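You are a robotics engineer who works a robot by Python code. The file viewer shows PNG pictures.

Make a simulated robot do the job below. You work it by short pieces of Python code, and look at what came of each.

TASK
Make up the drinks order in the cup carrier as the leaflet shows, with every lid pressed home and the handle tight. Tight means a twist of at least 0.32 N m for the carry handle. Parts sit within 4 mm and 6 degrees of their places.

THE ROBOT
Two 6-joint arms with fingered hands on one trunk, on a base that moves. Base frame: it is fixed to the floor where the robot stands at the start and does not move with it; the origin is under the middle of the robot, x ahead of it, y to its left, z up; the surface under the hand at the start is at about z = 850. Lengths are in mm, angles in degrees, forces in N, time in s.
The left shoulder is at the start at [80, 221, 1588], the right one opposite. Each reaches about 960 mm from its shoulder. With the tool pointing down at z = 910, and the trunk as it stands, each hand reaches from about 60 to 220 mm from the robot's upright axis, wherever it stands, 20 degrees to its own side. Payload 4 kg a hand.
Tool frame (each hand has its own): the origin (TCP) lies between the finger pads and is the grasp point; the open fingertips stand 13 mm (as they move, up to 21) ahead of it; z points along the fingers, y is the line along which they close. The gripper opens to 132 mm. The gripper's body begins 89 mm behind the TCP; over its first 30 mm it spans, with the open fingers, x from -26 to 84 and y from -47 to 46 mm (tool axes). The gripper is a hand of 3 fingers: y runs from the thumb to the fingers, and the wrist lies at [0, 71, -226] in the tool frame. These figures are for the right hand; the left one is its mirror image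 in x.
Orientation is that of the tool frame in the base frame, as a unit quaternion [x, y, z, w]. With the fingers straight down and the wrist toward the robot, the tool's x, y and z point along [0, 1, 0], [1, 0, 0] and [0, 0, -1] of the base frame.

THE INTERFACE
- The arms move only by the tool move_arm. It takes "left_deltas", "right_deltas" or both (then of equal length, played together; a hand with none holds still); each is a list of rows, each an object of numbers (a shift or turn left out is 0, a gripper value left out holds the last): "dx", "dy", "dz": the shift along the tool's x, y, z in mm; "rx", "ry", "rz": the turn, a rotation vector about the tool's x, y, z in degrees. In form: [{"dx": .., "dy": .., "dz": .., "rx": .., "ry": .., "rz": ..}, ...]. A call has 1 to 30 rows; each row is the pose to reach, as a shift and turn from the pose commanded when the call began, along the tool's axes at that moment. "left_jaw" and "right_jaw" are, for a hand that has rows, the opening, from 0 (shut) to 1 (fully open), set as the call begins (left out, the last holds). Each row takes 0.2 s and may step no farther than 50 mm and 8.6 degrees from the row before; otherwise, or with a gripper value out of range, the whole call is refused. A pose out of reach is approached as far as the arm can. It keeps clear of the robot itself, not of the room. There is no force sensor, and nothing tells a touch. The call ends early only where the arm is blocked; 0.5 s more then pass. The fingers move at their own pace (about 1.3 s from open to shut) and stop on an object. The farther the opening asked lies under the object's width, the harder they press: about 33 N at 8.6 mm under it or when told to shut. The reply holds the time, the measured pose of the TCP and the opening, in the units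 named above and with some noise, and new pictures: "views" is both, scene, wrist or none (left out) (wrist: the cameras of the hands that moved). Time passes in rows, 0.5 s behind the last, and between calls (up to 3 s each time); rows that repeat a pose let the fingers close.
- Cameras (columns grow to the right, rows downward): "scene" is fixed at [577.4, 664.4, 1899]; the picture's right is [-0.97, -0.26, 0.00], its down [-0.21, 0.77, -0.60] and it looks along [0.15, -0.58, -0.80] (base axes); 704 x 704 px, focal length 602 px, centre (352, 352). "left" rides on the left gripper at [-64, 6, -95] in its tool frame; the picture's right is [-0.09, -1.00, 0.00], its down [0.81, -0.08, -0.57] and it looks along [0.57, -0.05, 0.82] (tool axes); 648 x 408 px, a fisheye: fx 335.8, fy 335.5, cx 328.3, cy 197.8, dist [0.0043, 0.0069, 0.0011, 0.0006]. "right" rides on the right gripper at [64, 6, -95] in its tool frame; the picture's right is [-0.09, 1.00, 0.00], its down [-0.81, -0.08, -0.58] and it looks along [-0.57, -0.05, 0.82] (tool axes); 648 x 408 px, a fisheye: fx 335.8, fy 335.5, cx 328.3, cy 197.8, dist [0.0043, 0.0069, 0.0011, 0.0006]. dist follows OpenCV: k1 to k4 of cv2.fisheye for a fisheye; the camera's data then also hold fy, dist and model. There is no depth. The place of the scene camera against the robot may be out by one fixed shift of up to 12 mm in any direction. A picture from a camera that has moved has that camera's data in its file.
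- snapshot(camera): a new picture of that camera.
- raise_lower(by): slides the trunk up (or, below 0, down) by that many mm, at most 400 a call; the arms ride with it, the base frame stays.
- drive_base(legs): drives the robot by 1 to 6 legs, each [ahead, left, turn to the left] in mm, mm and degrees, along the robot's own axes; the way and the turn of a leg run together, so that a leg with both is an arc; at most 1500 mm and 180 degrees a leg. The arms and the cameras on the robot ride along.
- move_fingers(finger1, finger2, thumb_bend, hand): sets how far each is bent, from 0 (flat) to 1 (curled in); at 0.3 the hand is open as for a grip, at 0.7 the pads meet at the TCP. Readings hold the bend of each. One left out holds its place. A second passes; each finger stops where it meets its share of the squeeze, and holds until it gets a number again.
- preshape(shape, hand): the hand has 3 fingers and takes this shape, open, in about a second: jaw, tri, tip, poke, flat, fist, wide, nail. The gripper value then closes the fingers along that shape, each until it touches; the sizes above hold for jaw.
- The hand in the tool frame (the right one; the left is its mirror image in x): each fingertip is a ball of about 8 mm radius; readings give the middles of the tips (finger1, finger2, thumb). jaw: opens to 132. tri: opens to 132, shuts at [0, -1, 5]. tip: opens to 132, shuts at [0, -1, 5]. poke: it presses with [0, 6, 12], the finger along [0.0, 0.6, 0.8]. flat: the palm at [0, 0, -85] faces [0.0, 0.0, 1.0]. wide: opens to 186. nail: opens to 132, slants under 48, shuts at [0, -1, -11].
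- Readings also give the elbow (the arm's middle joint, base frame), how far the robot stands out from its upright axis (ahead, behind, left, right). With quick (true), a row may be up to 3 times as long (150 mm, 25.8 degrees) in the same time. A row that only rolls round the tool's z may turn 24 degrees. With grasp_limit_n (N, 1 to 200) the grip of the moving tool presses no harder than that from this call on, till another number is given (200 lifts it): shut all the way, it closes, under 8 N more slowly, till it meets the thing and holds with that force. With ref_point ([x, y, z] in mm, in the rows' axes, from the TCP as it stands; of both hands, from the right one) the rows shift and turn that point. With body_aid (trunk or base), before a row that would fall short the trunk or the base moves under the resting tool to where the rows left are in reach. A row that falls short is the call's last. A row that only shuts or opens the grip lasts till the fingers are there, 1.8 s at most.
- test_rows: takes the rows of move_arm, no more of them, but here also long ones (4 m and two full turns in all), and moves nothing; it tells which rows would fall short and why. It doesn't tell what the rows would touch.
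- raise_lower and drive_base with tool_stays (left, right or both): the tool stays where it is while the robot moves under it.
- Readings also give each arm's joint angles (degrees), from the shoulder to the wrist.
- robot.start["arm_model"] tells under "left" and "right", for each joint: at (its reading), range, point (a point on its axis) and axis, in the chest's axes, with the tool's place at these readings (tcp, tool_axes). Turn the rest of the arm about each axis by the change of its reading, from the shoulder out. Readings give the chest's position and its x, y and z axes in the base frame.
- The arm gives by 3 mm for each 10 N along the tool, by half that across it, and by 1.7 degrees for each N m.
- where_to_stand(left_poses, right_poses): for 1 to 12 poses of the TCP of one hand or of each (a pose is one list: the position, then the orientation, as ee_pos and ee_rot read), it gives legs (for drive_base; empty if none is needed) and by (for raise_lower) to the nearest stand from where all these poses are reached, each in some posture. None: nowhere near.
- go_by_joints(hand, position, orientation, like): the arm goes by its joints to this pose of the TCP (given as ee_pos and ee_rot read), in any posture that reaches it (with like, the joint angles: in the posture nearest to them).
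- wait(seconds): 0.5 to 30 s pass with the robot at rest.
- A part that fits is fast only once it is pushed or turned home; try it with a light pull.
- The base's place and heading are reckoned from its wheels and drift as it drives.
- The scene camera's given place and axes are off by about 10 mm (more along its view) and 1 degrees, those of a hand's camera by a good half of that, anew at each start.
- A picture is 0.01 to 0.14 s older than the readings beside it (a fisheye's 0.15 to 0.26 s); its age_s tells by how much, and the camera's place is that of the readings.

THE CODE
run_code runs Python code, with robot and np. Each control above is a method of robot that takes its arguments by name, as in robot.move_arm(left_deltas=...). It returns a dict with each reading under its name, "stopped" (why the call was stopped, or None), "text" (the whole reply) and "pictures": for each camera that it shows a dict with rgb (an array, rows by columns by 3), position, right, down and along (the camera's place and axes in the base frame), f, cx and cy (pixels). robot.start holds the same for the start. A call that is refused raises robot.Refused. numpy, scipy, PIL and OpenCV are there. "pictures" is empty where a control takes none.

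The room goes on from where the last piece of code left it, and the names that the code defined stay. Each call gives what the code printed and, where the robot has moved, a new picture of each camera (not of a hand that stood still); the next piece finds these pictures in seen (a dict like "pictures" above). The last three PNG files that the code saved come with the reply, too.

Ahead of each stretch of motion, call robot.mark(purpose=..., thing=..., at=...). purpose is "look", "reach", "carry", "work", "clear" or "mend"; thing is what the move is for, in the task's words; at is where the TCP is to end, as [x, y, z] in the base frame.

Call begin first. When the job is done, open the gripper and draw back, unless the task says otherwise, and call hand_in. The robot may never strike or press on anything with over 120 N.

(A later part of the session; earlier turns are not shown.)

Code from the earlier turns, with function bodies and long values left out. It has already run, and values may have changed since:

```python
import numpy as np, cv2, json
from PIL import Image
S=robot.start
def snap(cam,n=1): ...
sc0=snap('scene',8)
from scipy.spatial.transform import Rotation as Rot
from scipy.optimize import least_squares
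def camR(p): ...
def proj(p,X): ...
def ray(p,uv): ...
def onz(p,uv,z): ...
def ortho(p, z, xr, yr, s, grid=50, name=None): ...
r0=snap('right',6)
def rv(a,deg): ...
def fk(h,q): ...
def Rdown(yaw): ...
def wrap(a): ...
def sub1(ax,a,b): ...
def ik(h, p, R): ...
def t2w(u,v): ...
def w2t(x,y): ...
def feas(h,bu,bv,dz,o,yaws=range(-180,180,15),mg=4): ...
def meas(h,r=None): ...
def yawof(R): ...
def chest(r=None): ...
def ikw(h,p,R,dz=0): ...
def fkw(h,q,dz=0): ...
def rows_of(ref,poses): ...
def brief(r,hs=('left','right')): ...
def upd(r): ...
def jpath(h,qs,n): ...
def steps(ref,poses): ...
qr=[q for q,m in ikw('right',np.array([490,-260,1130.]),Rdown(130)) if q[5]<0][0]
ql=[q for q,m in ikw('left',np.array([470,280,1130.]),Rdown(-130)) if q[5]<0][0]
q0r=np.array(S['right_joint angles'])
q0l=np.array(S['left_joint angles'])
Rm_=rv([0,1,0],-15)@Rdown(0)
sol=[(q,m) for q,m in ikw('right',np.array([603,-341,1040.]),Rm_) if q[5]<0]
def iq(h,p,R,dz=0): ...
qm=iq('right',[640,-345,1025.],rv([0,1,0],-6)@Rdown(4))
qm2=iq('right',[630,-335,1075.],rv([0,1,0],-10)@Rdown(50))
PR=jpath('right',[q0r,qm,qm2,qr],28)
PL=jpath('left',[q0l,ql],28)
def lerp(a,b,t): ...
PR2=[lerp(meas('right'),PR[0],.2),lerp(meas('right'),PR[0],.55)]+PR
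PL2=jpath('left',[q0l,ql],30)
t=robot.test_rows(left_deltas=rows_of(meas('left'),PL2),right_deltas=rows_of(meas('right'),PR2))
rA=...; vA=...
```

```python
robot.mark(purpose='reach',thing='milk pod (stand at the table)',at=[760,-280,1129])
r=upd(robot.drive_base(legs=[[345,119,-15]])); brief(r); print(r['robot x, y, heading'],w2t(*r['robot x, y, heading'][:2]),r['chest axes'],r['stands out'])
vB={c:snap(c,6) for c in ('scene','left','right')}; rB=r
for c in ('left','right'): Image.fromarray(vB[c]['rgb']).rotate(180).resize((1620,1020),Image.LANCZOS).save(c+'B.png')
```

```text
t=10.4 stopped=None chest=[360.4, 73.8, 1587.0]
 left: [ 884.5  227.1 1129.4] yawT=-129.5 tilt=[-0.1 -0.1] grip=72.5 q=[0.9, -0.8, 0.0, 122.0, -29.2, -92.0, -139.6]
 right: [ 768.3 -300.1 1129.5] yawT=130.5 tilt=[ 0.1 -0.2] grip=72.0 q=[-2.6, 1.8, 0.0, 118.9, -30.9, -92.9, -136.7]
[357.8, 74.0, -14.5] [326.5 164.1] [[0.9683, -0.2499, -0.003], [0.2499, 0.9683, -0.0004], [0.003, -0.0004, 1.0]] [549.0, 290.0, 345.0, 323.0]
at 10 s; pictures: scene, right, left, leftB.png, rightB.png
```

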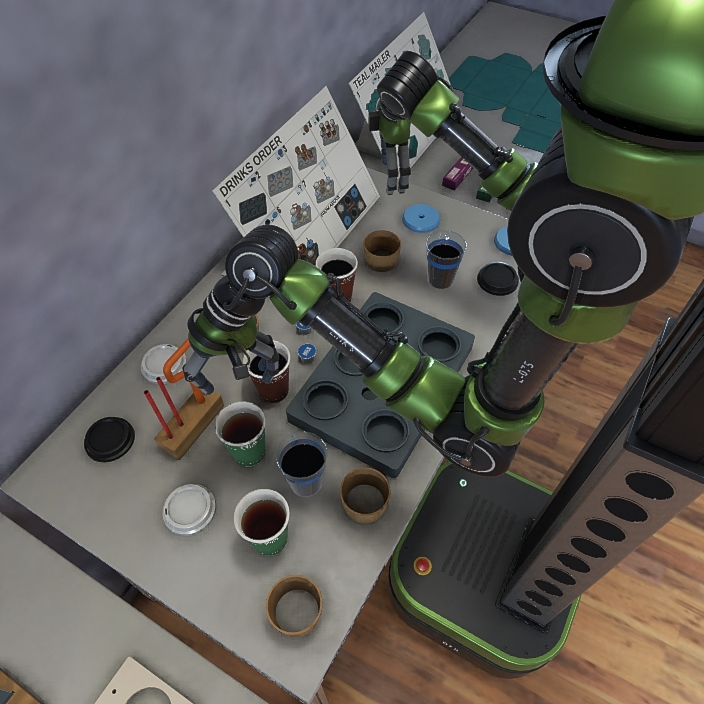

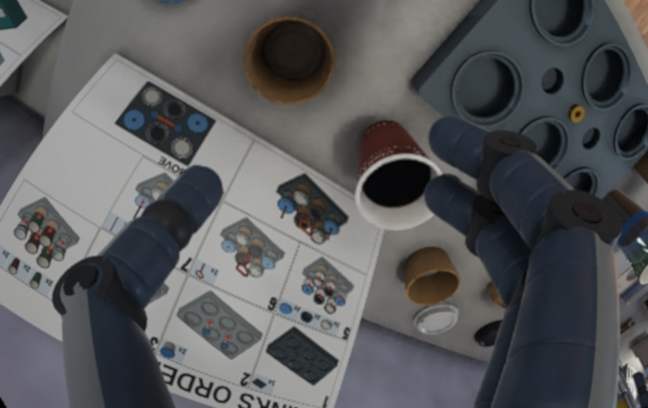

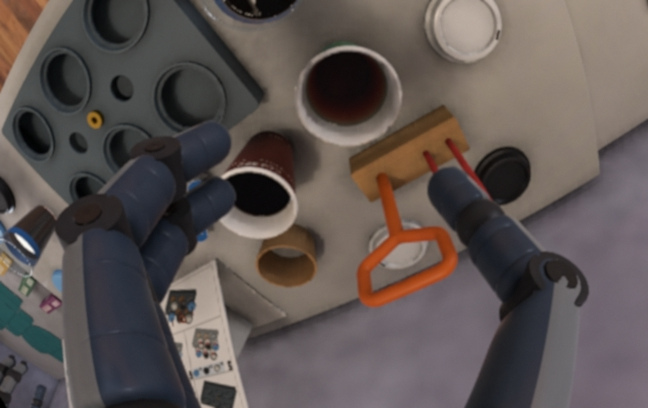

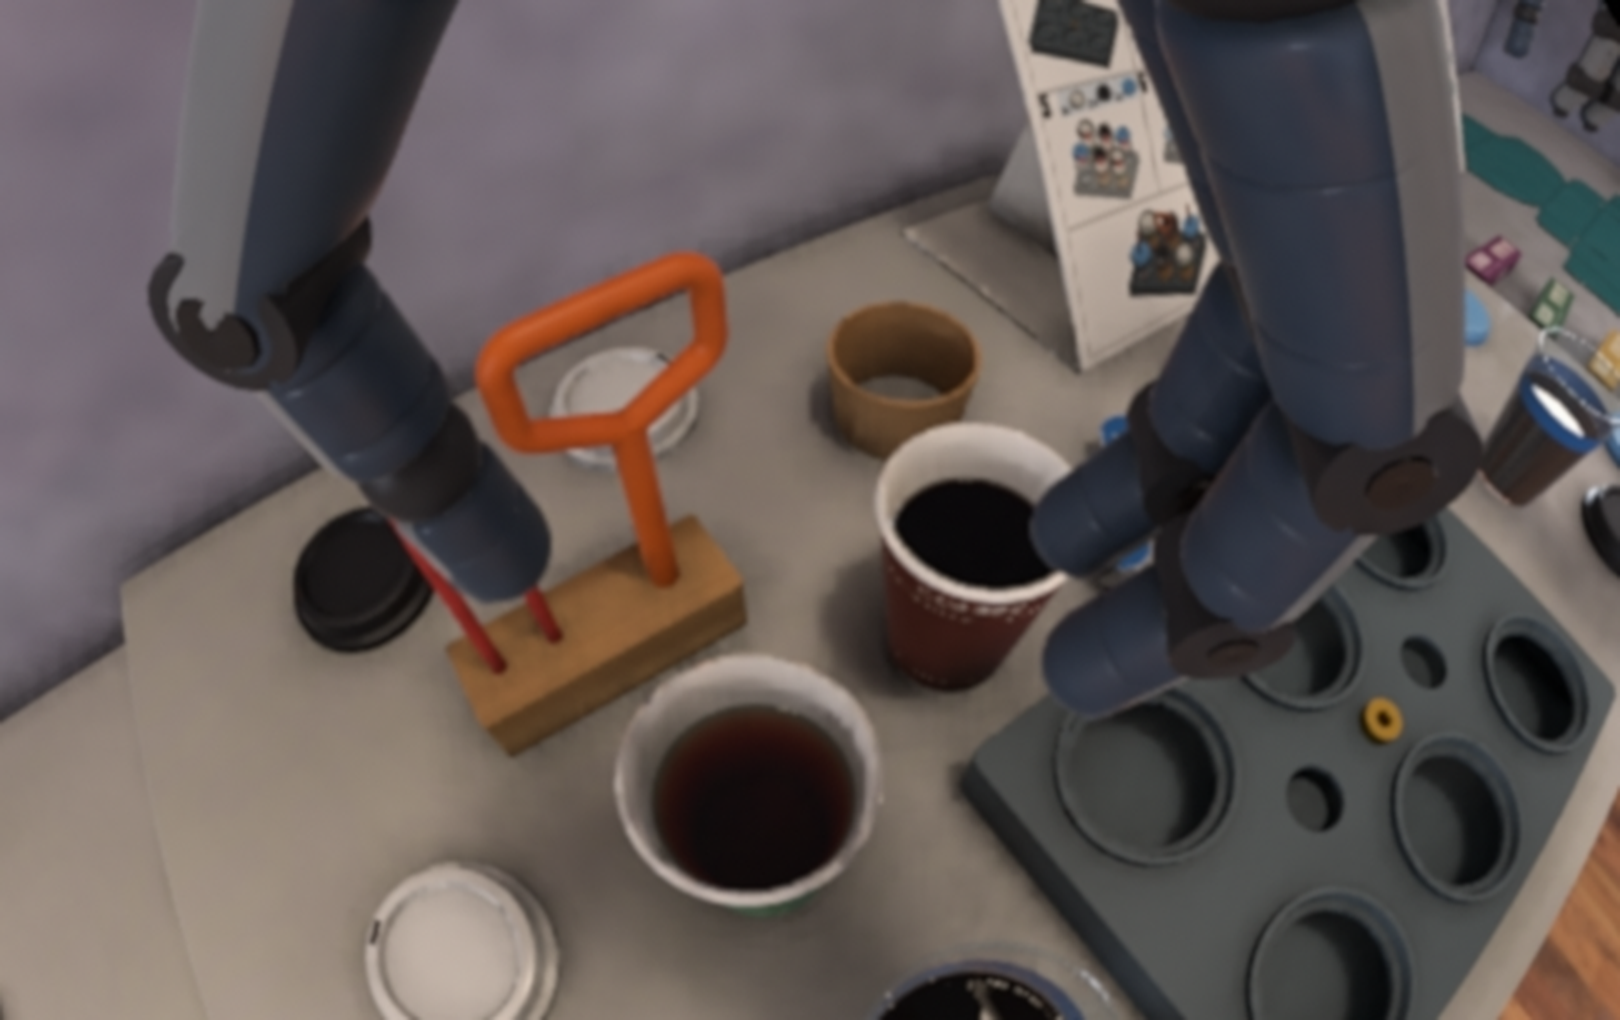

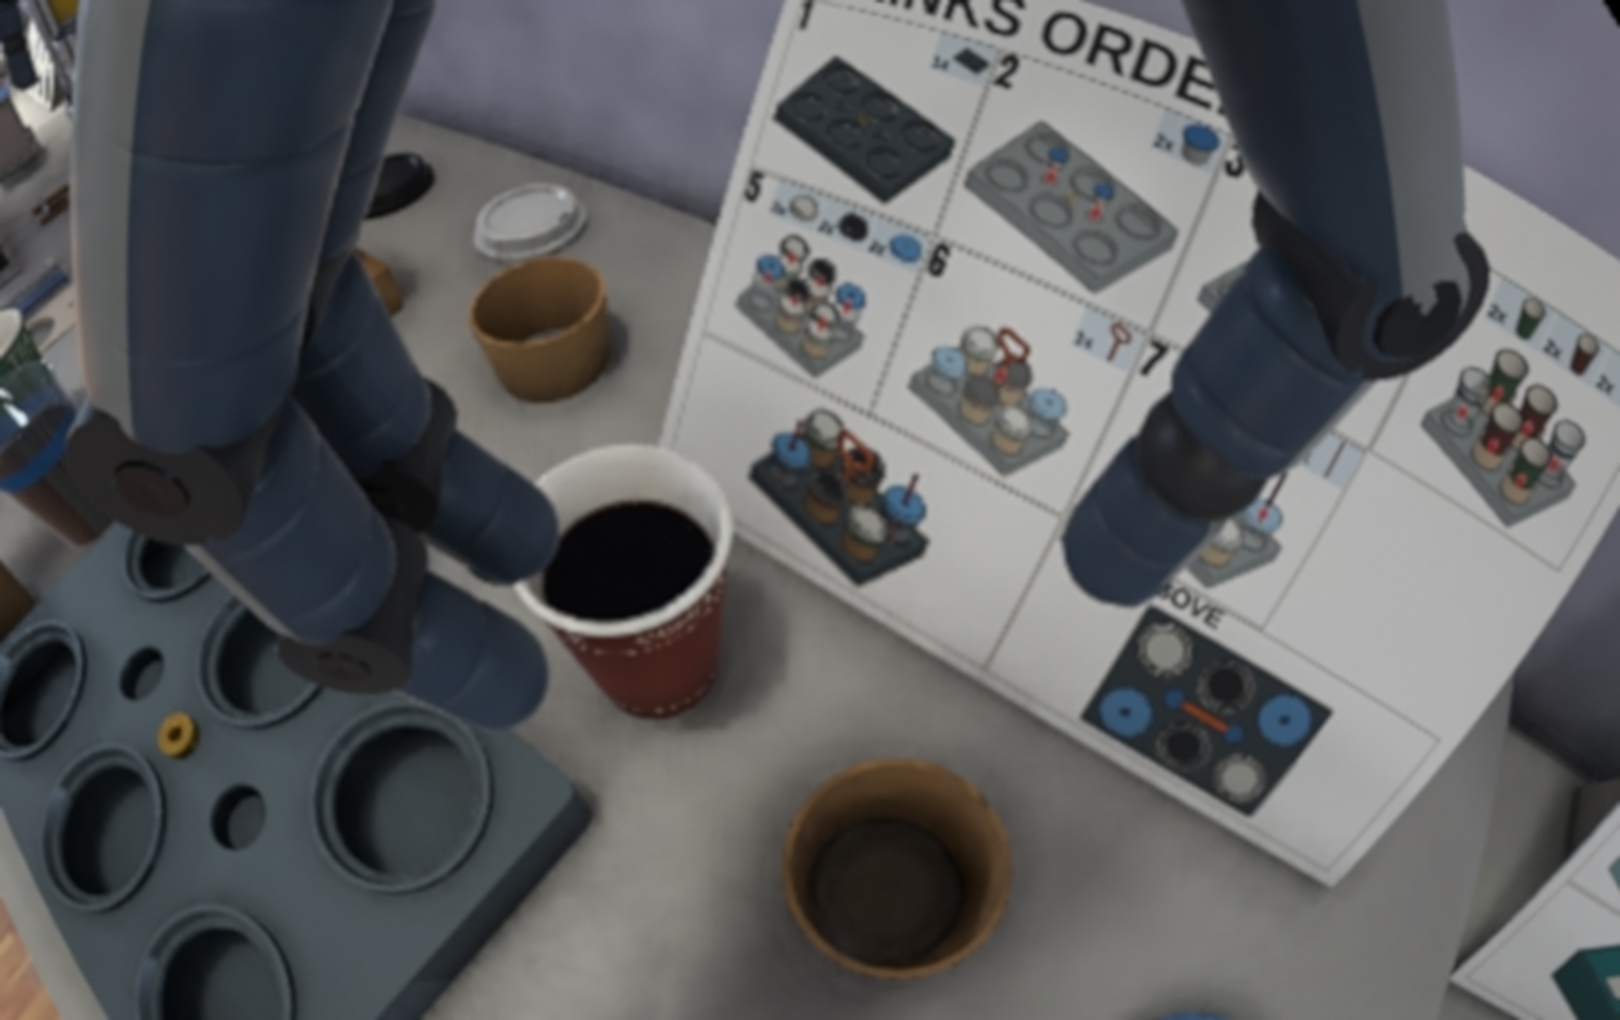

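```python
V={}
def addview(name,p,cam,stand,r=None):
    d=dict(p); d['cam']=cam; d['stand']=stand; d['name']=name
    if 'f32' not in d: d['f32']=d['rgb'].astype(np.float32)
    if cam!='scene' and r is not None: d['tool']=meas(cam,r); d['tips']=np.array(r[cam+'_fingertips'])
    V[name]=d; return d
addview('s0',sc0,'scene','B'); addview('sA',vA['scene'],'scene','B')
addview('r0',r0,'right','A',S); addview('rA',vA['right'],'right','A',rA); addview('lA',vA['left'],'left','A',rA)
addview('rB',vB['right'],'right','B',rB); addview('lB',vB['left'],'left','B',rB)
CAL={'scene':np.zeros(6),'left':np.zeros(6),'right':np.zeros(6),'A':np.zeros(3)}
def cor(v,cal=None):
    cal=cal or CAL
    R0=v.setdefault('_R',camR(v)); c=cal[v['cam']]
    R=Rot.from_rotvec(np.radians(c[3:])).as_matrix()@R0; pos=np.asarray(v['position'],float)+R0.T@c[:3]
    if v['name'] in cal:
        e=cal[v['name']]; R=Rot.from_rotvec(np.radians(e[3:])).as_matrix()@R; pos=pos+e[:3]
    if v['stand']=='A':
        a=cal['A']; Rz=rv([0,0,1],a[2]); pos=Rz@pos+np.array([a[0],a[1],0]); R=R@Rz.T
    d={k:v[k] for k in ('f','cx','cy','fy','dist','model','rgb','f32','name','cam') if k in v}
    d.update(position=pos,right=R[0],down=R[1],along=R[2],R=R); return d
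_camR=camR
def camR(p): return p['R'] if 'R' in p else _camR(p)
clicks={
's0':dict(nut=(384.3,369.7),hL=(369.8,393.2),hR=(397.9,351.6),FL=(325.3,399.8),FM=(355.7,357.3),FR=(383.2,318.8),NL=(385.6,430.3),NM=(413.8,385.3),NR=(439.7,344),M1=(307,351.3),M2=(304.8,322.6),B2=(421.7,216.4),B1=(514.5,238.3),lbl=(288.8,304.2),lbr=(380,196.5),blk=(179.5,459.2),W2=(163.5,361.5),W1=(189,507.5)),
'r0':dict(B1=(212.6,239),B2=(465.3,239.5)),
'rA':dict(nut=(390,279),hR=(368,254),hL=(408,293),NR=(385,204),FR=(305,251),NM=(428,254),FM=(353,292),NL=(459,291),FL=(391,322),M2=(275,310),M1=(317,316),B2=(85,107),lbr=(50,154)),
'lA':dict(nut=(263,289),hL=(298,278),hR=(233,292),NL=(318,238),NM=(245,257),FL=(347,296),FM=(282,307),FR=(226,317),M1=(317,329),M2=(297,343)),
'rB':dict(nut=(576.7,114),hR=(552.5,80.5),hL=(591,138.5),FR=(487,88.5),NM=(605.5,76.5),lbr=(115.5,53),W2=(436,320)),
'lB':dict(nut=(94.7,120),hL=(122,88),hR=(79,143),FL=(190,97.5),NM=(65.5,80.5),NR=(33,134),lbl=(215.5,259),blk=(443,105.5),W2=(397,248),W1=(466,24))}
names=sorted({k for c in clicks.values() for k in c})
P0={k:onz(sc0,np.array(clicks['s0'][k]),870) for k in names}
def unpack(x):
    cal={'scene':x[:6],'left':x[6:12],'right':x[12:18],'A':x[18:21]}; P={k:x[21+3*i:24+3*i] for i,k in enumerate(names)}; return cal,P
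def res(x):
    cal,P=unpack(x); o=[]
    for vn,c in clicks.items():
        cv=cor(V[vn],cal)
        for k,uv in c.items(): o+=list((proj(cv,P[k])-np.array(uv)+.5)/0.8)
    o+=list(x[:6]/[12,12,15,1,1,1])+list(x[6:12]/[4,4,4,.5,.5,.5])+list(x[12:18]/[4,4,4,.5,.5,.5])+list(x[18:21]/[15,15,1])
    zs=[P[k][2] for k in ('FL','FM','FR','NL','NM','NR')]; o+=list((np.array(zs)-np.mean(zs))/.5)
    return np.array(o)
x0=np.r_[np.zeros(21),np.concatenate([P0[k] for k in names])]
s=least_squares(res,x0,loss='soft_l1'); cal,P=unpack(s.x); CAL.update(cal)
np.set_printoptions(precision=2); print(cal, np.sqrt(np.mean(s.fun**2)))
for k in names: print(k,P[k],w2t(*P[k][:2]))
c=P['nut']
ims=[ortho(cor(V[n]),P['FL'][2],(c[0]-190,c[0]+190),(c[1]-230,c[1]+230),1.7,grid=0) for n in ('s0','rA','rB','lB')]
Image.fromarray(np.vstack([np.hstack(ims[:2]),np.hstack(ims[2:])])).save('o.png')
```

```text
{'scene': array([-5.07,  8.71, 10.07,  0.96,  0.44, -0.31]), 'left': array([ 0.35, -0.31, -3.17,  0.73, -0.07, -0.4 ]), 'right': array([ 0.1 ,  3.81,  4.7 ,  0.19, -0.42,  0.09]), 'A': array([ 4.36, -5.07,  0.63])} 0.5186934353623529
B1 [ 491.02 -474.47  860.66] [ 597.09 -331.22]
B2 [ 724.   -491.16  864.96] [ 826.45 -287.04]
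FL [798.84  97.89 889.45] [746.29 301.31]
FM [768.05 -15.01 889.26] [745.77 184.29]
FR [ 737.06 -125.91  889.35] [744.54  69.15]
M1 [871.84 -14.29 876.99] [845.83 211.84]
M2 [899.17 -84.73 877.12] [890.46 150.88]
NL [669.74 133.32 889.54] [612.42 302.12]
NM [640.2   21.45 889.46] [612.84 186.42]
NR [608.44 -91.39 889.57] [611.36  69.2 ]
W1 [977.76 354.58 857.65] [852.67 595.56]
W2 [1157.25   75.12  860.84] [1098.37  372.07]
blk [1037.61  268.07  846.66] [932.87 527.49]
hL [719.65  59.68 889.85] [679.68 243.91]
hR [688.48 -52.3  889.69] [678.56 127.67]
lbl [ 957.23 -145.21  850.97] [962.19 107.48]
lbr [ 842.89 -542.03  861.21] [ 954.46 -305.41]
nut [704.26   3.27 897.35] [679.42 185.43]
at 10 s; pictures: o.png
```

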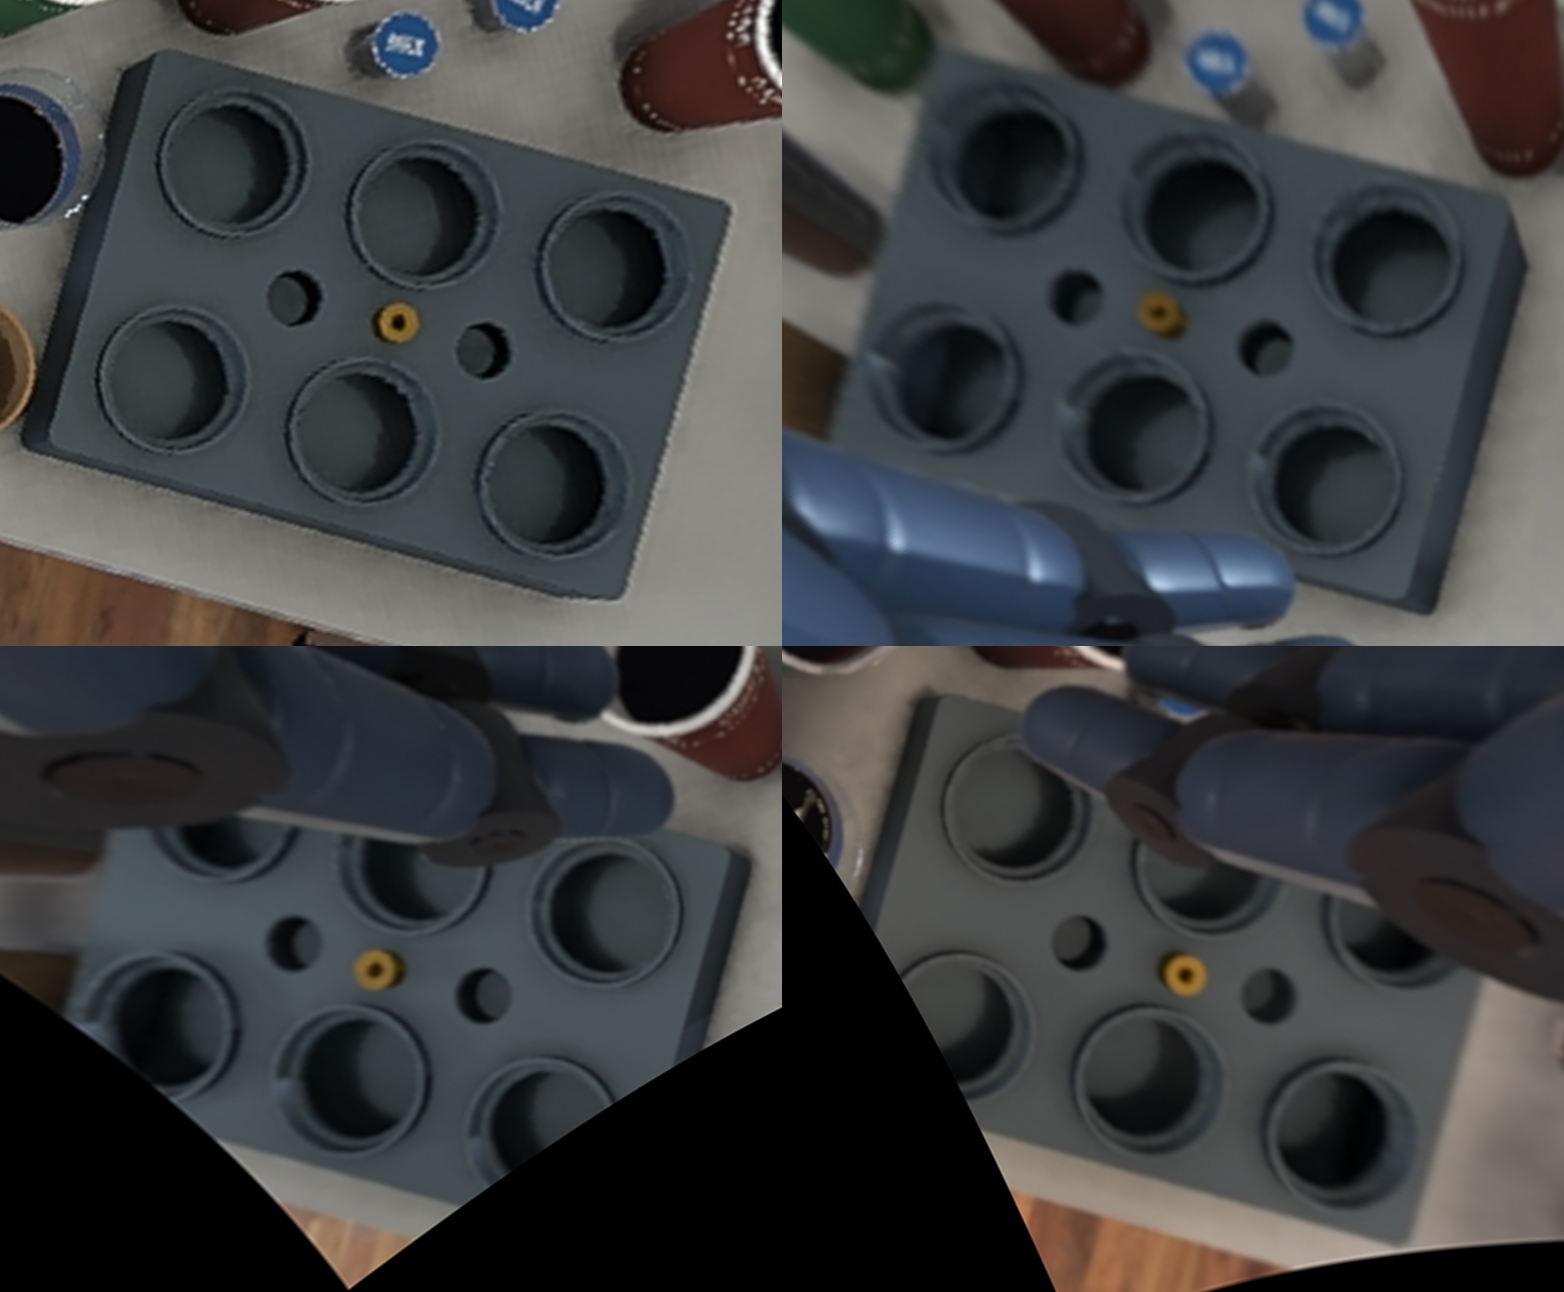

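```python
def circ(c,r,n=120,a0=0,a1=360,nrm=None):
    a=np.radians(np.linspace(a0,a1,n,endpoint=(a1-a0<360)))
    o=np.stack([r*np.cos(a),r*np.sin(a),0*a],-1)
    if nrm is not None:
        nrm=np.asarray(nrm,float)/np.linalg.norm(nrm); e1=np.array([1,0,0])-nrm*nrm[0]; e1/=np.linalg.norm(e1); e2=np.cross(nrm,e1); o=o[:,:1]*e1+o[:,1:2]*e2
    return np.asarray(c,float)+o
def sphere_sil(o,c,r,away,n=40,span=75):
    d=c-o; D=np.linalg.norm(d); d/=D; e1=away-d*(away@d); e1/=np.linalg.norm(e1); e2=np.cross(d,e1)
    a=np.radians(np.linspace(-span,span,n)); rr=r*np.sqrt(1-(r/D)**2)
    return c-d*r*r/D+rr*(np.cos(a)[:,None]*e1+np.sin(a)[:,None]*e2)
def show(cv,curves=(),box=None,sc=3,pts=(),name=None,gam=1.0):
    im=cv['rgb']; H,W=im.shape[:2]
    x0,y0,x1,y1=[int(round(b)) for b in (box if box is not None else (0,0,W,H))]
    I=Image.fromarray((255*(im/255.)**gam).astype(np.uint8)).crop((x0,y0,x1,y1)).resize((int((x1-x0)*sc),int((y1-y0)*sc)),Image.BICUBIC); o=np.array(I)
    cols=[(255,255,0),(0,255,0),(255,0,255),(0,255,255),(255,80,80),(255,255,255)]
    for i,c in enumerate(curves):
        uv=(proj(cv,c)+.5-[x0,y0])*sc-.5
        for u in uv:
            if abs(u).max()<1e4: cv2.circle(o,(int(round(u[0])),int(round(u[1]))),1,cols[i%6],-1) if sc>=4 else cv2.circle(o,(int(round(u[0])),int(round(u[1]))),0,cols[i%6],-1)
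    for P_ in pts:
        for u in (np.asarray(P_)+.5-[x0,y0])*sc-.5: cv2.circle(o,(int(round(u[0])),int(round(u[1]))),1,(255,0,0),-1)
    if name: Image.fromarray(o).save(name)
    return o
def stack(ims,name,ncol=1):
    h=max(i.shape[0] for i in ims); w=max(i.shape[1] for i in ims)
    ims=[np.pad(i,((0,h-i.shape[0]),(0,w-i.shape[1]),(0,0))) for i in ims]
    while len(ims)%ncol: ims.append(ims[0]*0)
    Image.fromarray(np.vstack([np.hstack(ims[i:i+ncol]) for i in range(0,len(ims),ncol)])).save(name)
ims=[]
for n in ('r0','rB','lB'):
    v=V[n]; cv=cor(dict(v,stand='B')); p,R=v['tool']
    cs=[sphere_sil(cv['position'],p+R@t,8,R[:,2],span=170) for t in v['tips']]
    ims.append(show(cv,cs,(100,100,560,230),3.4,gam=.7))
stack(ims,'o.png')
```

```text
at 10 s; pictures: o.png
```

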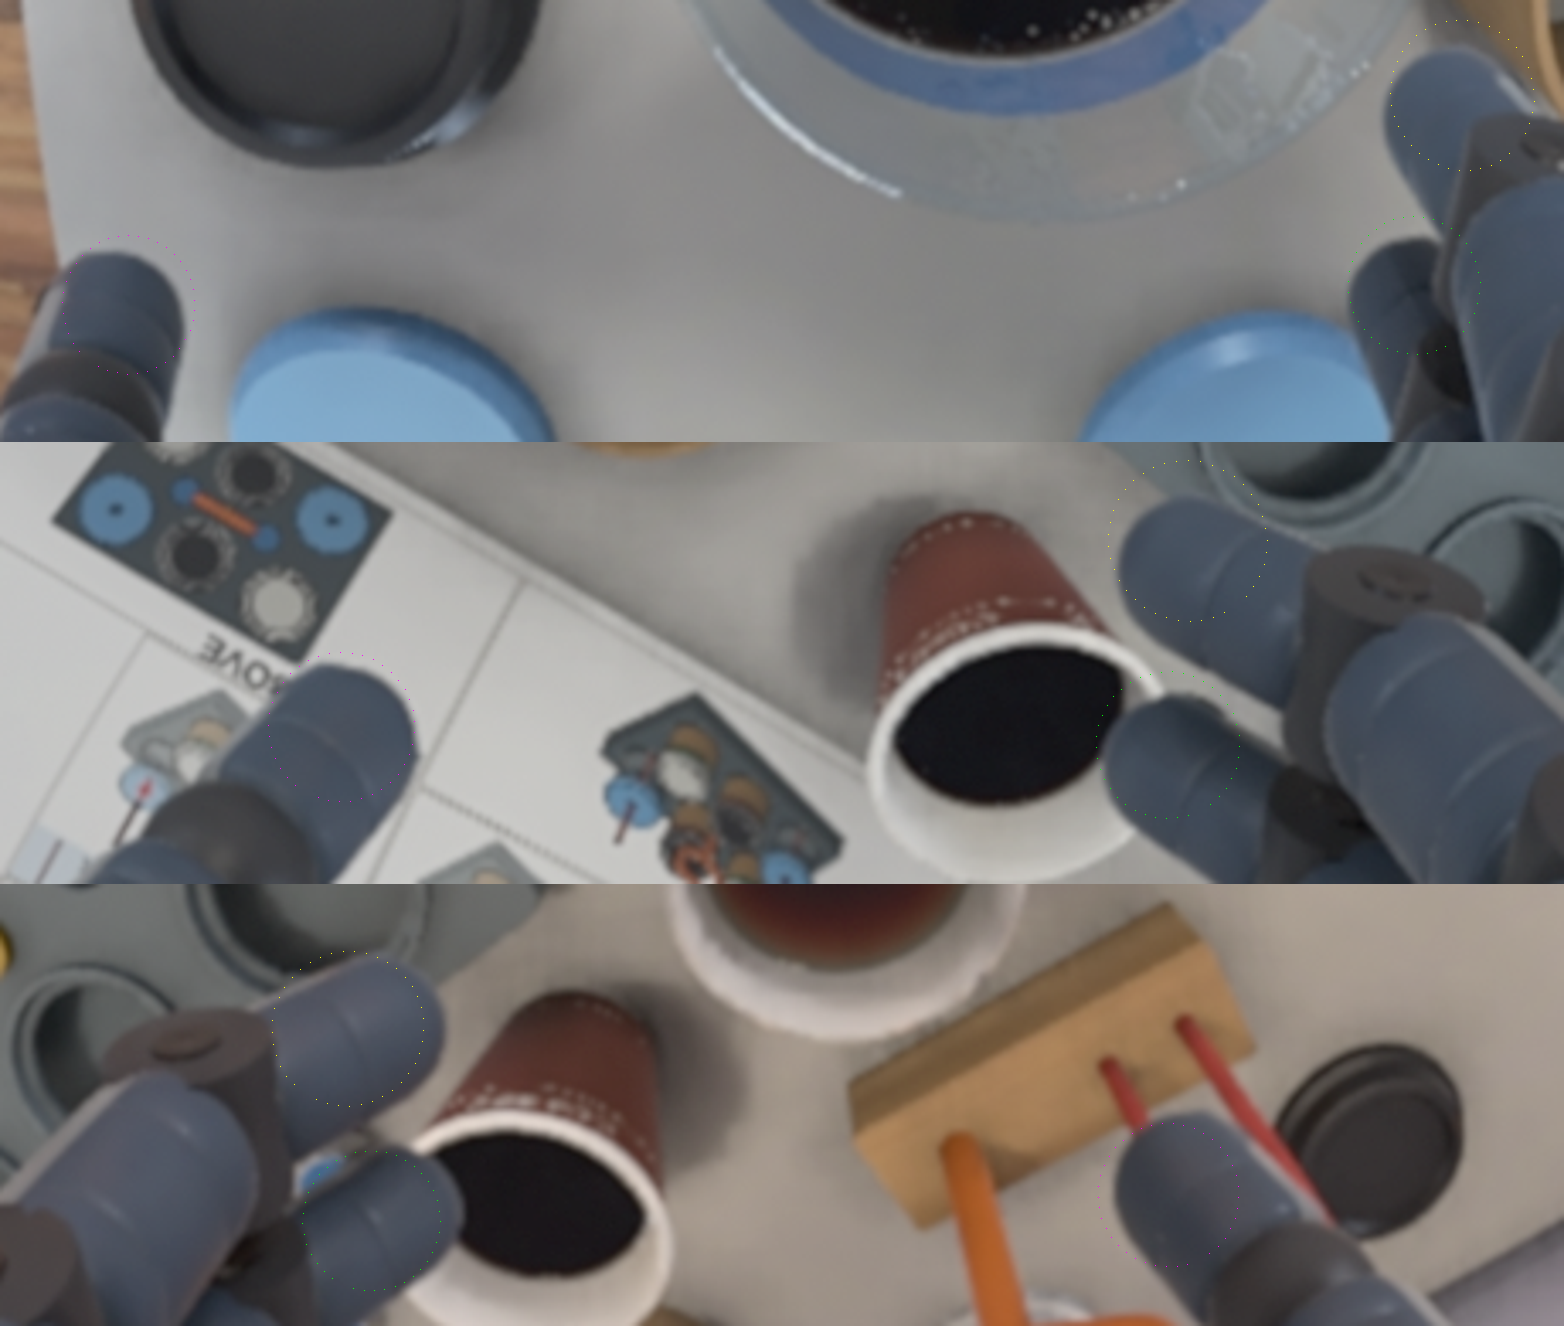

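```python
from scipy.ndimage import map_coordinates, gaussian_filter1d
CH={'g':lambda I:I.mean(-1),'blue':lambda I:I[...,2]-I[...,0],'yel':lambda I:(I[...,0]+I[...,1])/2-I[...,2],'brown':lambda I:I[...,0]-I[...,2],'min':lambda I:I.min(-1),'red':lambda I:I[...,0]-I[...,1]}
def fmask(v):
    if v['cam']=='scene' or 'tool' not in v: return np.zeros(v['rgb'].shape[:2],bool)
    if '_m' in v: return v['_m']
    cv=cor(dict(v,stand='B')); p,R=v['tool']; m=np.zeros(v['rgb'].shape[:2],np.uint8)
    for t in v['tips']:
        sg=np.sign(t[1]) or 1; y=abs(t[1]); ch=np.array([t,[t[0],sg*(0.68*y+19),-20],[t[0],sg*(0.3*y+43),-50],[t[0]*1.2,sg*36,-90]])
        for a,b,ra in zip(ch,ch[1:],(11,13,14)):
            for s_ in np.linspace(0,1,12):
                X=p+R@(a+(b-a)*s_); u=proj(cv,X); cv2.circle(m,(int(u[0]),int(u[1])),int(336*ra/np.linalg.norm(X-cv['position'])),1,-1)
    v['_m']=m>0; return v['_m']
def edges(v,X,Xo,ch,mode,w=3,thr=3,cv=None,usemask=True):
    # X: model points, Xo: the same points moved 0.5 mm outward. mode: +1 rises outward, -1 falls outward, 'ridge', 0 any colour edge
    cv=cv or cor(v); u=proj(cv,X); t=np.gradient(u,axis=0); t/=np.linalg.norm(t,axis=1,keepdims=True)+1e-9
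    n=np.stack([t[:,1],-t[:,0]],1); n*=np.sign(((proj(cv,Xo)-u)*n).sum(1))[:,None]
    s=np.arange(-w-2,w+2.01,.25); H,W=v['rgb'].shape[:2]
    def prof(I): return np.mean([map_coordinates(I,[u[:,1,None]+n[:,1,None]*s+k*t[:,1,None],u[:,0,None]+n[:,0,None]*s+k*t[:,0,None]],order=1,mode='nearest') for k in (-1,0,1)],0)
    if mode==0: g=np.sqrt(sum(gaussian_filter1d(prof(v['f32'][...,c]),2.5,axis=1,order=1)**2 for c in range(3))/3)*4
    else:
        pr=prof(CH[ch](v['f32'])); g=-gaussian_filter1d(pr,3.5,axis=1,order=2)*16 if mode=='ridge' else mode*gaussian_filter1d(pr,2.5,axis=1,order=1)*4
    ok=np.abs(s)<=w; out=[]; idx=[]; m=fmask(v) if usemask else None
    for i in range(len(u)):
        if not(3<u[i,0]<W-4 and 3<u[i,1]<H-4): continue
        if m is not None and m[int(u[i,1]),int(u[i,0])]: continue
        gi=g[i]; pk=[j for j in np.where(ok)[0] if gi[j]>=gi[j-1] and gi[j]>gi[j+1] and gi[j]>thr]
        if not pk: continue
        j=max(pk,key=lambda j:gi[j]*np.exp(-.5*(s[j]/w)**2)); d=.5*(gi[j-1]-gi[j+1])/(gi[j-1]-2*gi[j]+gi[j+1])
        out.append(u[i]+n[i]*(s[j]+d*.25)); idx.append(i)
    return np.array(out).reshape(-1,2),np.array(idx,int)
def rimpts(o,c,r,t,n=72):
    X=circ(c,r,n); e=(X-c)/r; d=X-o; de=(d*e).sum(1); dz=d[:,2]; L=np.hypot(de,dz)
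    N=(e*(-dz)[:,None]+np.array([0,0,1.])*de[:,None])/L[:,None]
    return X+N*t,X+N*(t+.5),N
def rimres(cv,uv,c,r,t):
    d=ray(cv,uv); o=cv['position']; k=(c[2]-o[2])/d[:,2]; X=o+d*k[:,None]; e=X[:,:2]-c[:2]; rho=np.linalg.norm(e,axis=1); de=(d[:,:2]*e).sum(1)/rho
    return ((rho-r)*np.abs(d[:,2])/np.hypot(de,d[:,2])-t)*cv['f']/k
# parameters
c=P['nut']
PAR=dict(cx=c[0],cy=c[1],cyaw=-15.3,du=67.,dv=116.5,dh=58.,zring=890.,rring=42.,ztop=888.,rhole=16.,znut=897.,rnut=11.5,rnh=4.,zpod=877.,rpod=18.5,zcup=960.,rcup=42.5,tcup=1.8,zsl=905.,rsl=42.,zliq=935.,rliq=37.)
for k in ('M1','M2'): PAR[k+'x'],PAR[k+'y']=P[k][:2]
cs=cor(V['s0'])
for k,uv,z in (('G1',(262,516),960),('G2',(241,423.5),960),('R1',(267,359),960),('R2',(336.8,263.5),960),('S1',(294.5,605.5),905),('S2',(365.2,492.5),905),('S3',(237.7,323),905),('S4',(382.2,244.2),905)):
    PAR[k+'x'],PAR[k+'y']=onz(cs,np.array(uv)-.5,z)[:2]
PK={'FL':(1,1),'FM':(1,0),'FR':(1,-1),'NL':(-1,1),'NM':(-1,0),'NR':(-1,-1)}
def cpos(k,par=None):
    par=par or PAR
    a,b={'hL':(0,par['dh']),'hR':(0,-par['dh']),'nut':(0,0)}.get(k) or (PK[k][0]*par['du'],PK[k][1]*par['dv'])
    y=np.radians(par['cyaw']); return np.array([par['cx']+np.cos(y)*a-np.sin(y)*b,par['cy']+np.sin(y)*a+np.cos(y)*b])
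def feat(k,par=None):
    par=par or PAR
    if k in PK: return np.r_[cpos(k,par),par['zring']],par['rring'],0,'g','ridge',.8
    if k in('hL','hR'): return np.r_[cpos(k,par),par['ztop']],par['rhole'],0,'g',1,2
    if k=='nuth': return np.r_[cpos('nut',par),par['znut']],par['rnh'],0,'yel',1,4
    xy=[par[k[:2]+'x'],par[k[:2]+'y']]
    if k[0]=='M': return np.r_[xy,par['zpod']],par['rpod'],0,'blue',-1,5
    if k[0] in 'GR': return np.r_[xy,par['zcup']],par['rcup'],par['tcup'],'min',-1,4
    if k[0]=='S': return np.r_[xy,par['zsl']],par['rsl'],0,'g','ridge',1.5
OBS={}
def observe(vn,keys,w=3):
    v=V[vn]; cv=cor(v)
    for k in keys:
        c,r,t,ch,mode,thr=feat(k); D=np.linalg.norm(c-cv['position']); n=int(np.clip(2*np.pi*r*cv['f']/D/3,12,72))
        X,Xo,_=rimpts(cv['position'],c,r,t,n); uv,_=edges(v,X,Xo,ch,mode,w,thr,cv)
        if len(uv)>=5: OBS[vn,k]=uv
        else: OBS.pop((vn,k),None)
TIP={}
def obstips(vn,w=10):
    v=V[vn]; cv=cor(dict(v,stand='B')); p,R=v['tool']
    for i,t in enumerate(v['tips']):
        away=R@np.array([0,-np.sign(t[1])*np.clip((56-abs(t[1]))/45,-.5,.9),1.])
        X=sphere_sil(cv['position'],p+R@t,PAR.get('rtip',8),away,24,70); Xo=sphere_sil(cv['position'],p+R@t,PAR.get('rtip',8)+.5,away,24,70)
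        uv,_=edges(v,X,Xo,'g',0,w,4,cv,usemask=False)
        if len(uv)>8: TIP[vn,i]=uv
PAR['rtip']=8.; PAR['rthumb']=8.
for vn in ('r0','rA','rB','lA','lB'): obstips(vn)
ims=[]
for n in ('r0','rA','rB','lA','lB'):
    ims.append(show(cor(V[n]),[],(100,100,560,230),2.4,gam=.7,pts=[TIP[k] for k in TIP if k[0]==n]))
stack(ims,'o.png')
```

```text
at 10 s; pictures: o.png
```

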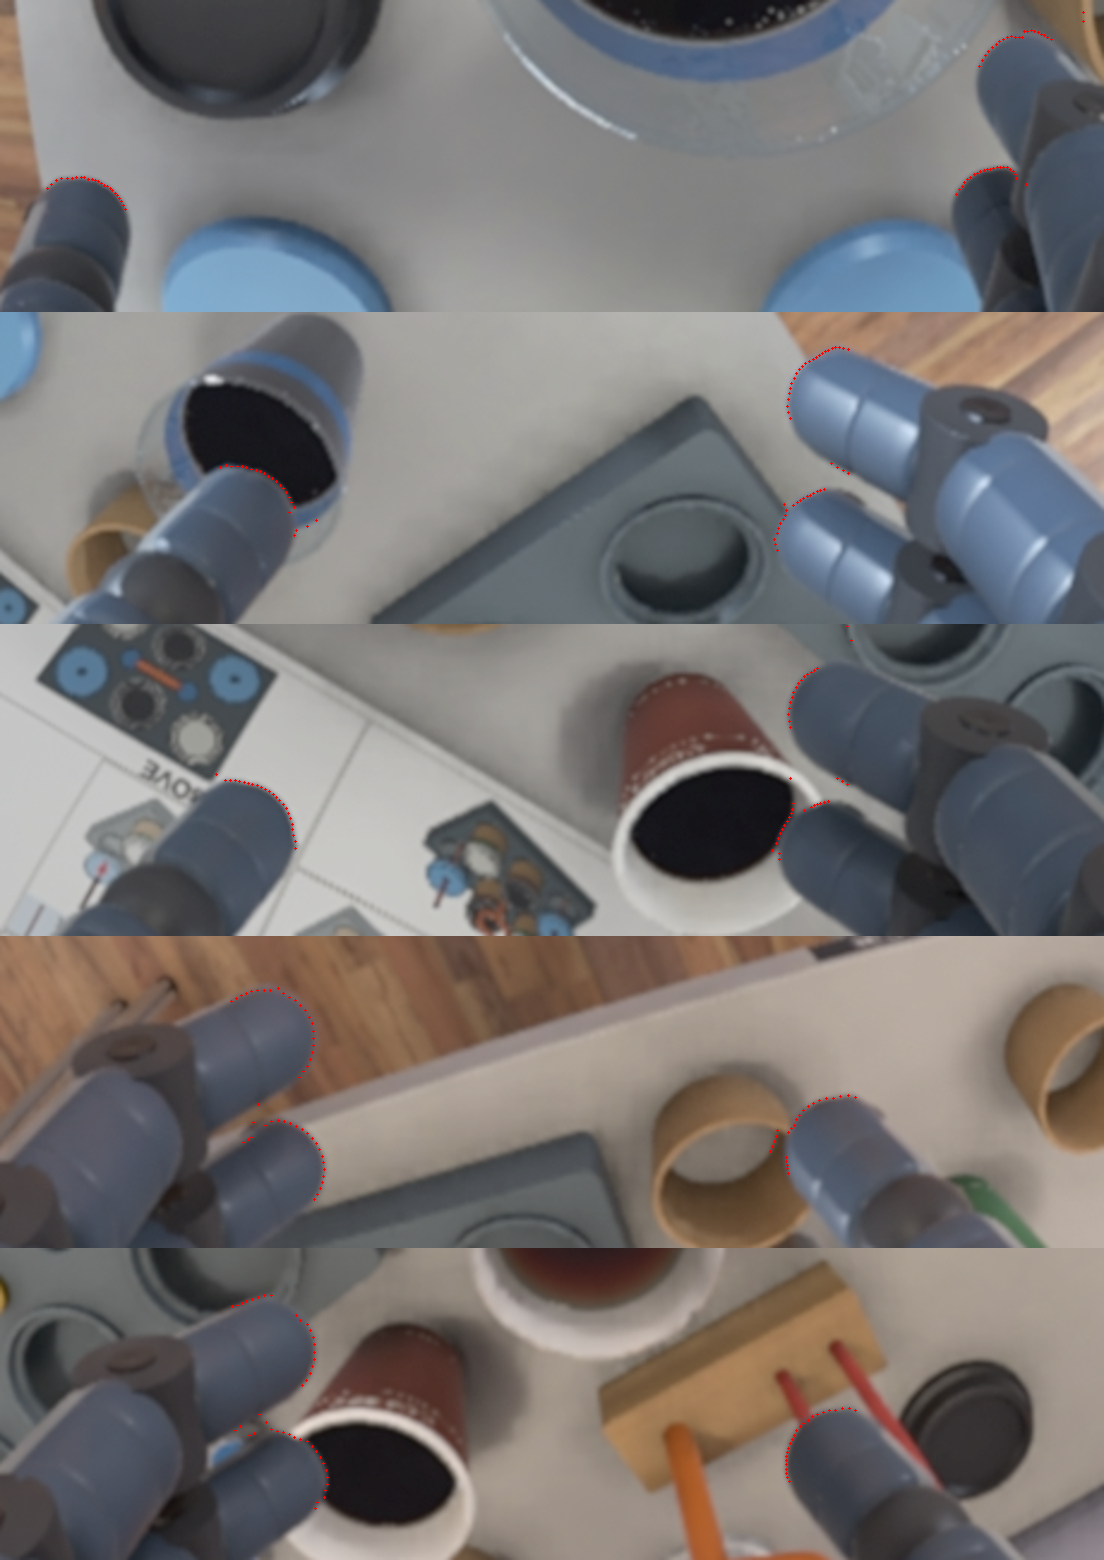

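```python
for n in ('r0','rA','rB','lA','lB'):
    v=V[n]; p,R=v['tool']; print(n,R.T@(v['position']-p),(R.T@v['along'])*100,(R.T@v['right'])*100)
CPT={k:P[k].copy() for k in ('B1','B2','lbl','lbr','blk')}
TIPW=0.25
def BA(free=None,cams=('scene','left','right','A'),views=None,verbose=True):
    pk=[k for k in PAR if (free is None or k in free)]; ck=list(CPT) if 'scene' in cams else []
    obs={k:u for k,u in OBS.items() if views is None or k[0] in views}
    vs=sorted({k[0] for k in obs}|{k[0] for k in TIP})
    pv=[n for n in vs if V[n]['cam']!='scene' and n in {k[0] for k in obs}]
    for n in pv: CAL.setdefault(n,np.zeros(6))
    cks=list(cams)+pv
    x0=np.r_[np.concatenate([CAL[c] for c in cks]),[PAR[k] for k in pk],np.concatenate([CPT[k] for k in ck]) if ck else []]
    sg={'scene':[12,12,15,1,1,1],'left':[4,4,4,.5,.5,.5],'right':[4,4,4,.5,.5,.5],'A':[15,15,1]}
    p00=np.array([PAR[k] for k in pk])
    def un(x):
        cal=dict(CAL); i=0
        for c in cks: n=len(CAL[c]); cal[c]=x[i:i+n]; i+=n
        par=dict(PAR); par.update(zip(pk,x[i:i+len(pk)])); i+=len(pk)
        return cal,par,{k:x[i+3*j:i+3*j+3] for j,k in enumerate(ck)}
    def f(x,det=False):
        cal,par,cp=un(x); o=[]; cvs={n:cor(V[n],cal) for n in vs}; D={}
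        for (n,k),uv in obs.items():
            c,r,t=feat(k,par)[:3]; e=rimres(cvs[n],uv,c,r,t); D[n,k]=e; o.append(e/.6)
        for (n,i),uv in TIP.items():
            v=V[n]
            if v['cam'] not in cams: continue
            cv=cor(dict(v,stand='B',name='-'),cal); p,R=v['tool']; c=p+R@v['tips'][i]-cv['position']; d=ray(cv,uv)
            e=(np.linalg.norm(np.cross(d,c),axis=1)-par['rthumb' if i==2 else 'rtip'])*cv['f']/np.linalg.norm(c); D[n,i]=e; o.append(e*TIPW)
        if ck:
            for n,c in clicks.items():
                cv=cvs.get(n) or cor(V[n],cal)
                for k,uv in c.items():
                    if k in cp: o.append((proj(cv,cp[k])-np.array(uv)+.5)/.8)
        o=np.concatenate(o); o=np.sign(o)*np.sqrt(np.log1p((o/1.5)**2))*1.5
        pri=[cal[c]/np.array(sg.get(c,[.15,.15,.15,.03,.03,.03])) for c in cks]+[(np.array([par[k] for k in pk])-p00)/20]
        return D if det else np.r_[o,np.concatenate(pri)]
    s=least_squares(f,x0,method='lm',max_nfev=4000,xtol=1e-5,ftol=1e-5); cal,par,cp=un(s.x); CAL.update(cal); PAR.update(par); CPT.update(cp)
    sd=np.sqrt(np.diag(np.linalg.pinv(s.jac.T@s.jac))); scal,spar,_=un(sd)
    if verbose:
        for c in cams: print(c,cal[c],'+-',scal[c])
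        print({k:round(float(PAR[k]),1) for k in pk})
    return f(s.x,True)
KE={'s0':list(PK)+['hL','hR','nuth','M1','M2','G1','G2','R1','R2','S1','S2','S3','S4'],
'r0':['S4'],'rA':list(PK)+['hL','hR','M1','M2','R1','R2','G2'],'lA':list(PK)+['hL','hR','M1','M2','S1','S2','R1','R2','G2'],
'rB':['FR','NM','NR','FM','NL','hL','hR','nuth','R2','S4','S3'],'lB':['FL','NL','NM','NR','FM','hL','hR','nuth','G2','R1','S3']}
for n,k in KE.items(): observe(n,k,4)
stack([show(cor(V[n]),[rimpts(cor(V[n])['position'],*feat(k)[:3],150)[0] for k in KE[n]],b,2,pts=[u for kk,u in OBS.items() if kk[0]==n]) for n,b in (('rB',None),('lB',None))],'o.png')
```

```text
r0 [ 64.    5.5 -96. ] [-57.25  -5.34  81.81] [-9.3  99.57  0.  ]
rA [ 64.55   6.89 -96.56] [-57.31  -5.39  81.76] [-9.16 99.58  0.14]
rB [ 64.09   7.16 -96.27] [-57.32  -5.45  81.75] [-9.38 99.57  0.06]
lA [-64.48   4.69 -94.04] [57.47 -5.37 81.66] [ -9.25 -99.58  -0.04]
lB [-62.83   5.05 -93.85] [57.16 -5.44 81.87] [ -9.23 -99.57  -0.17]
at 10 s; pictures: o.png
```

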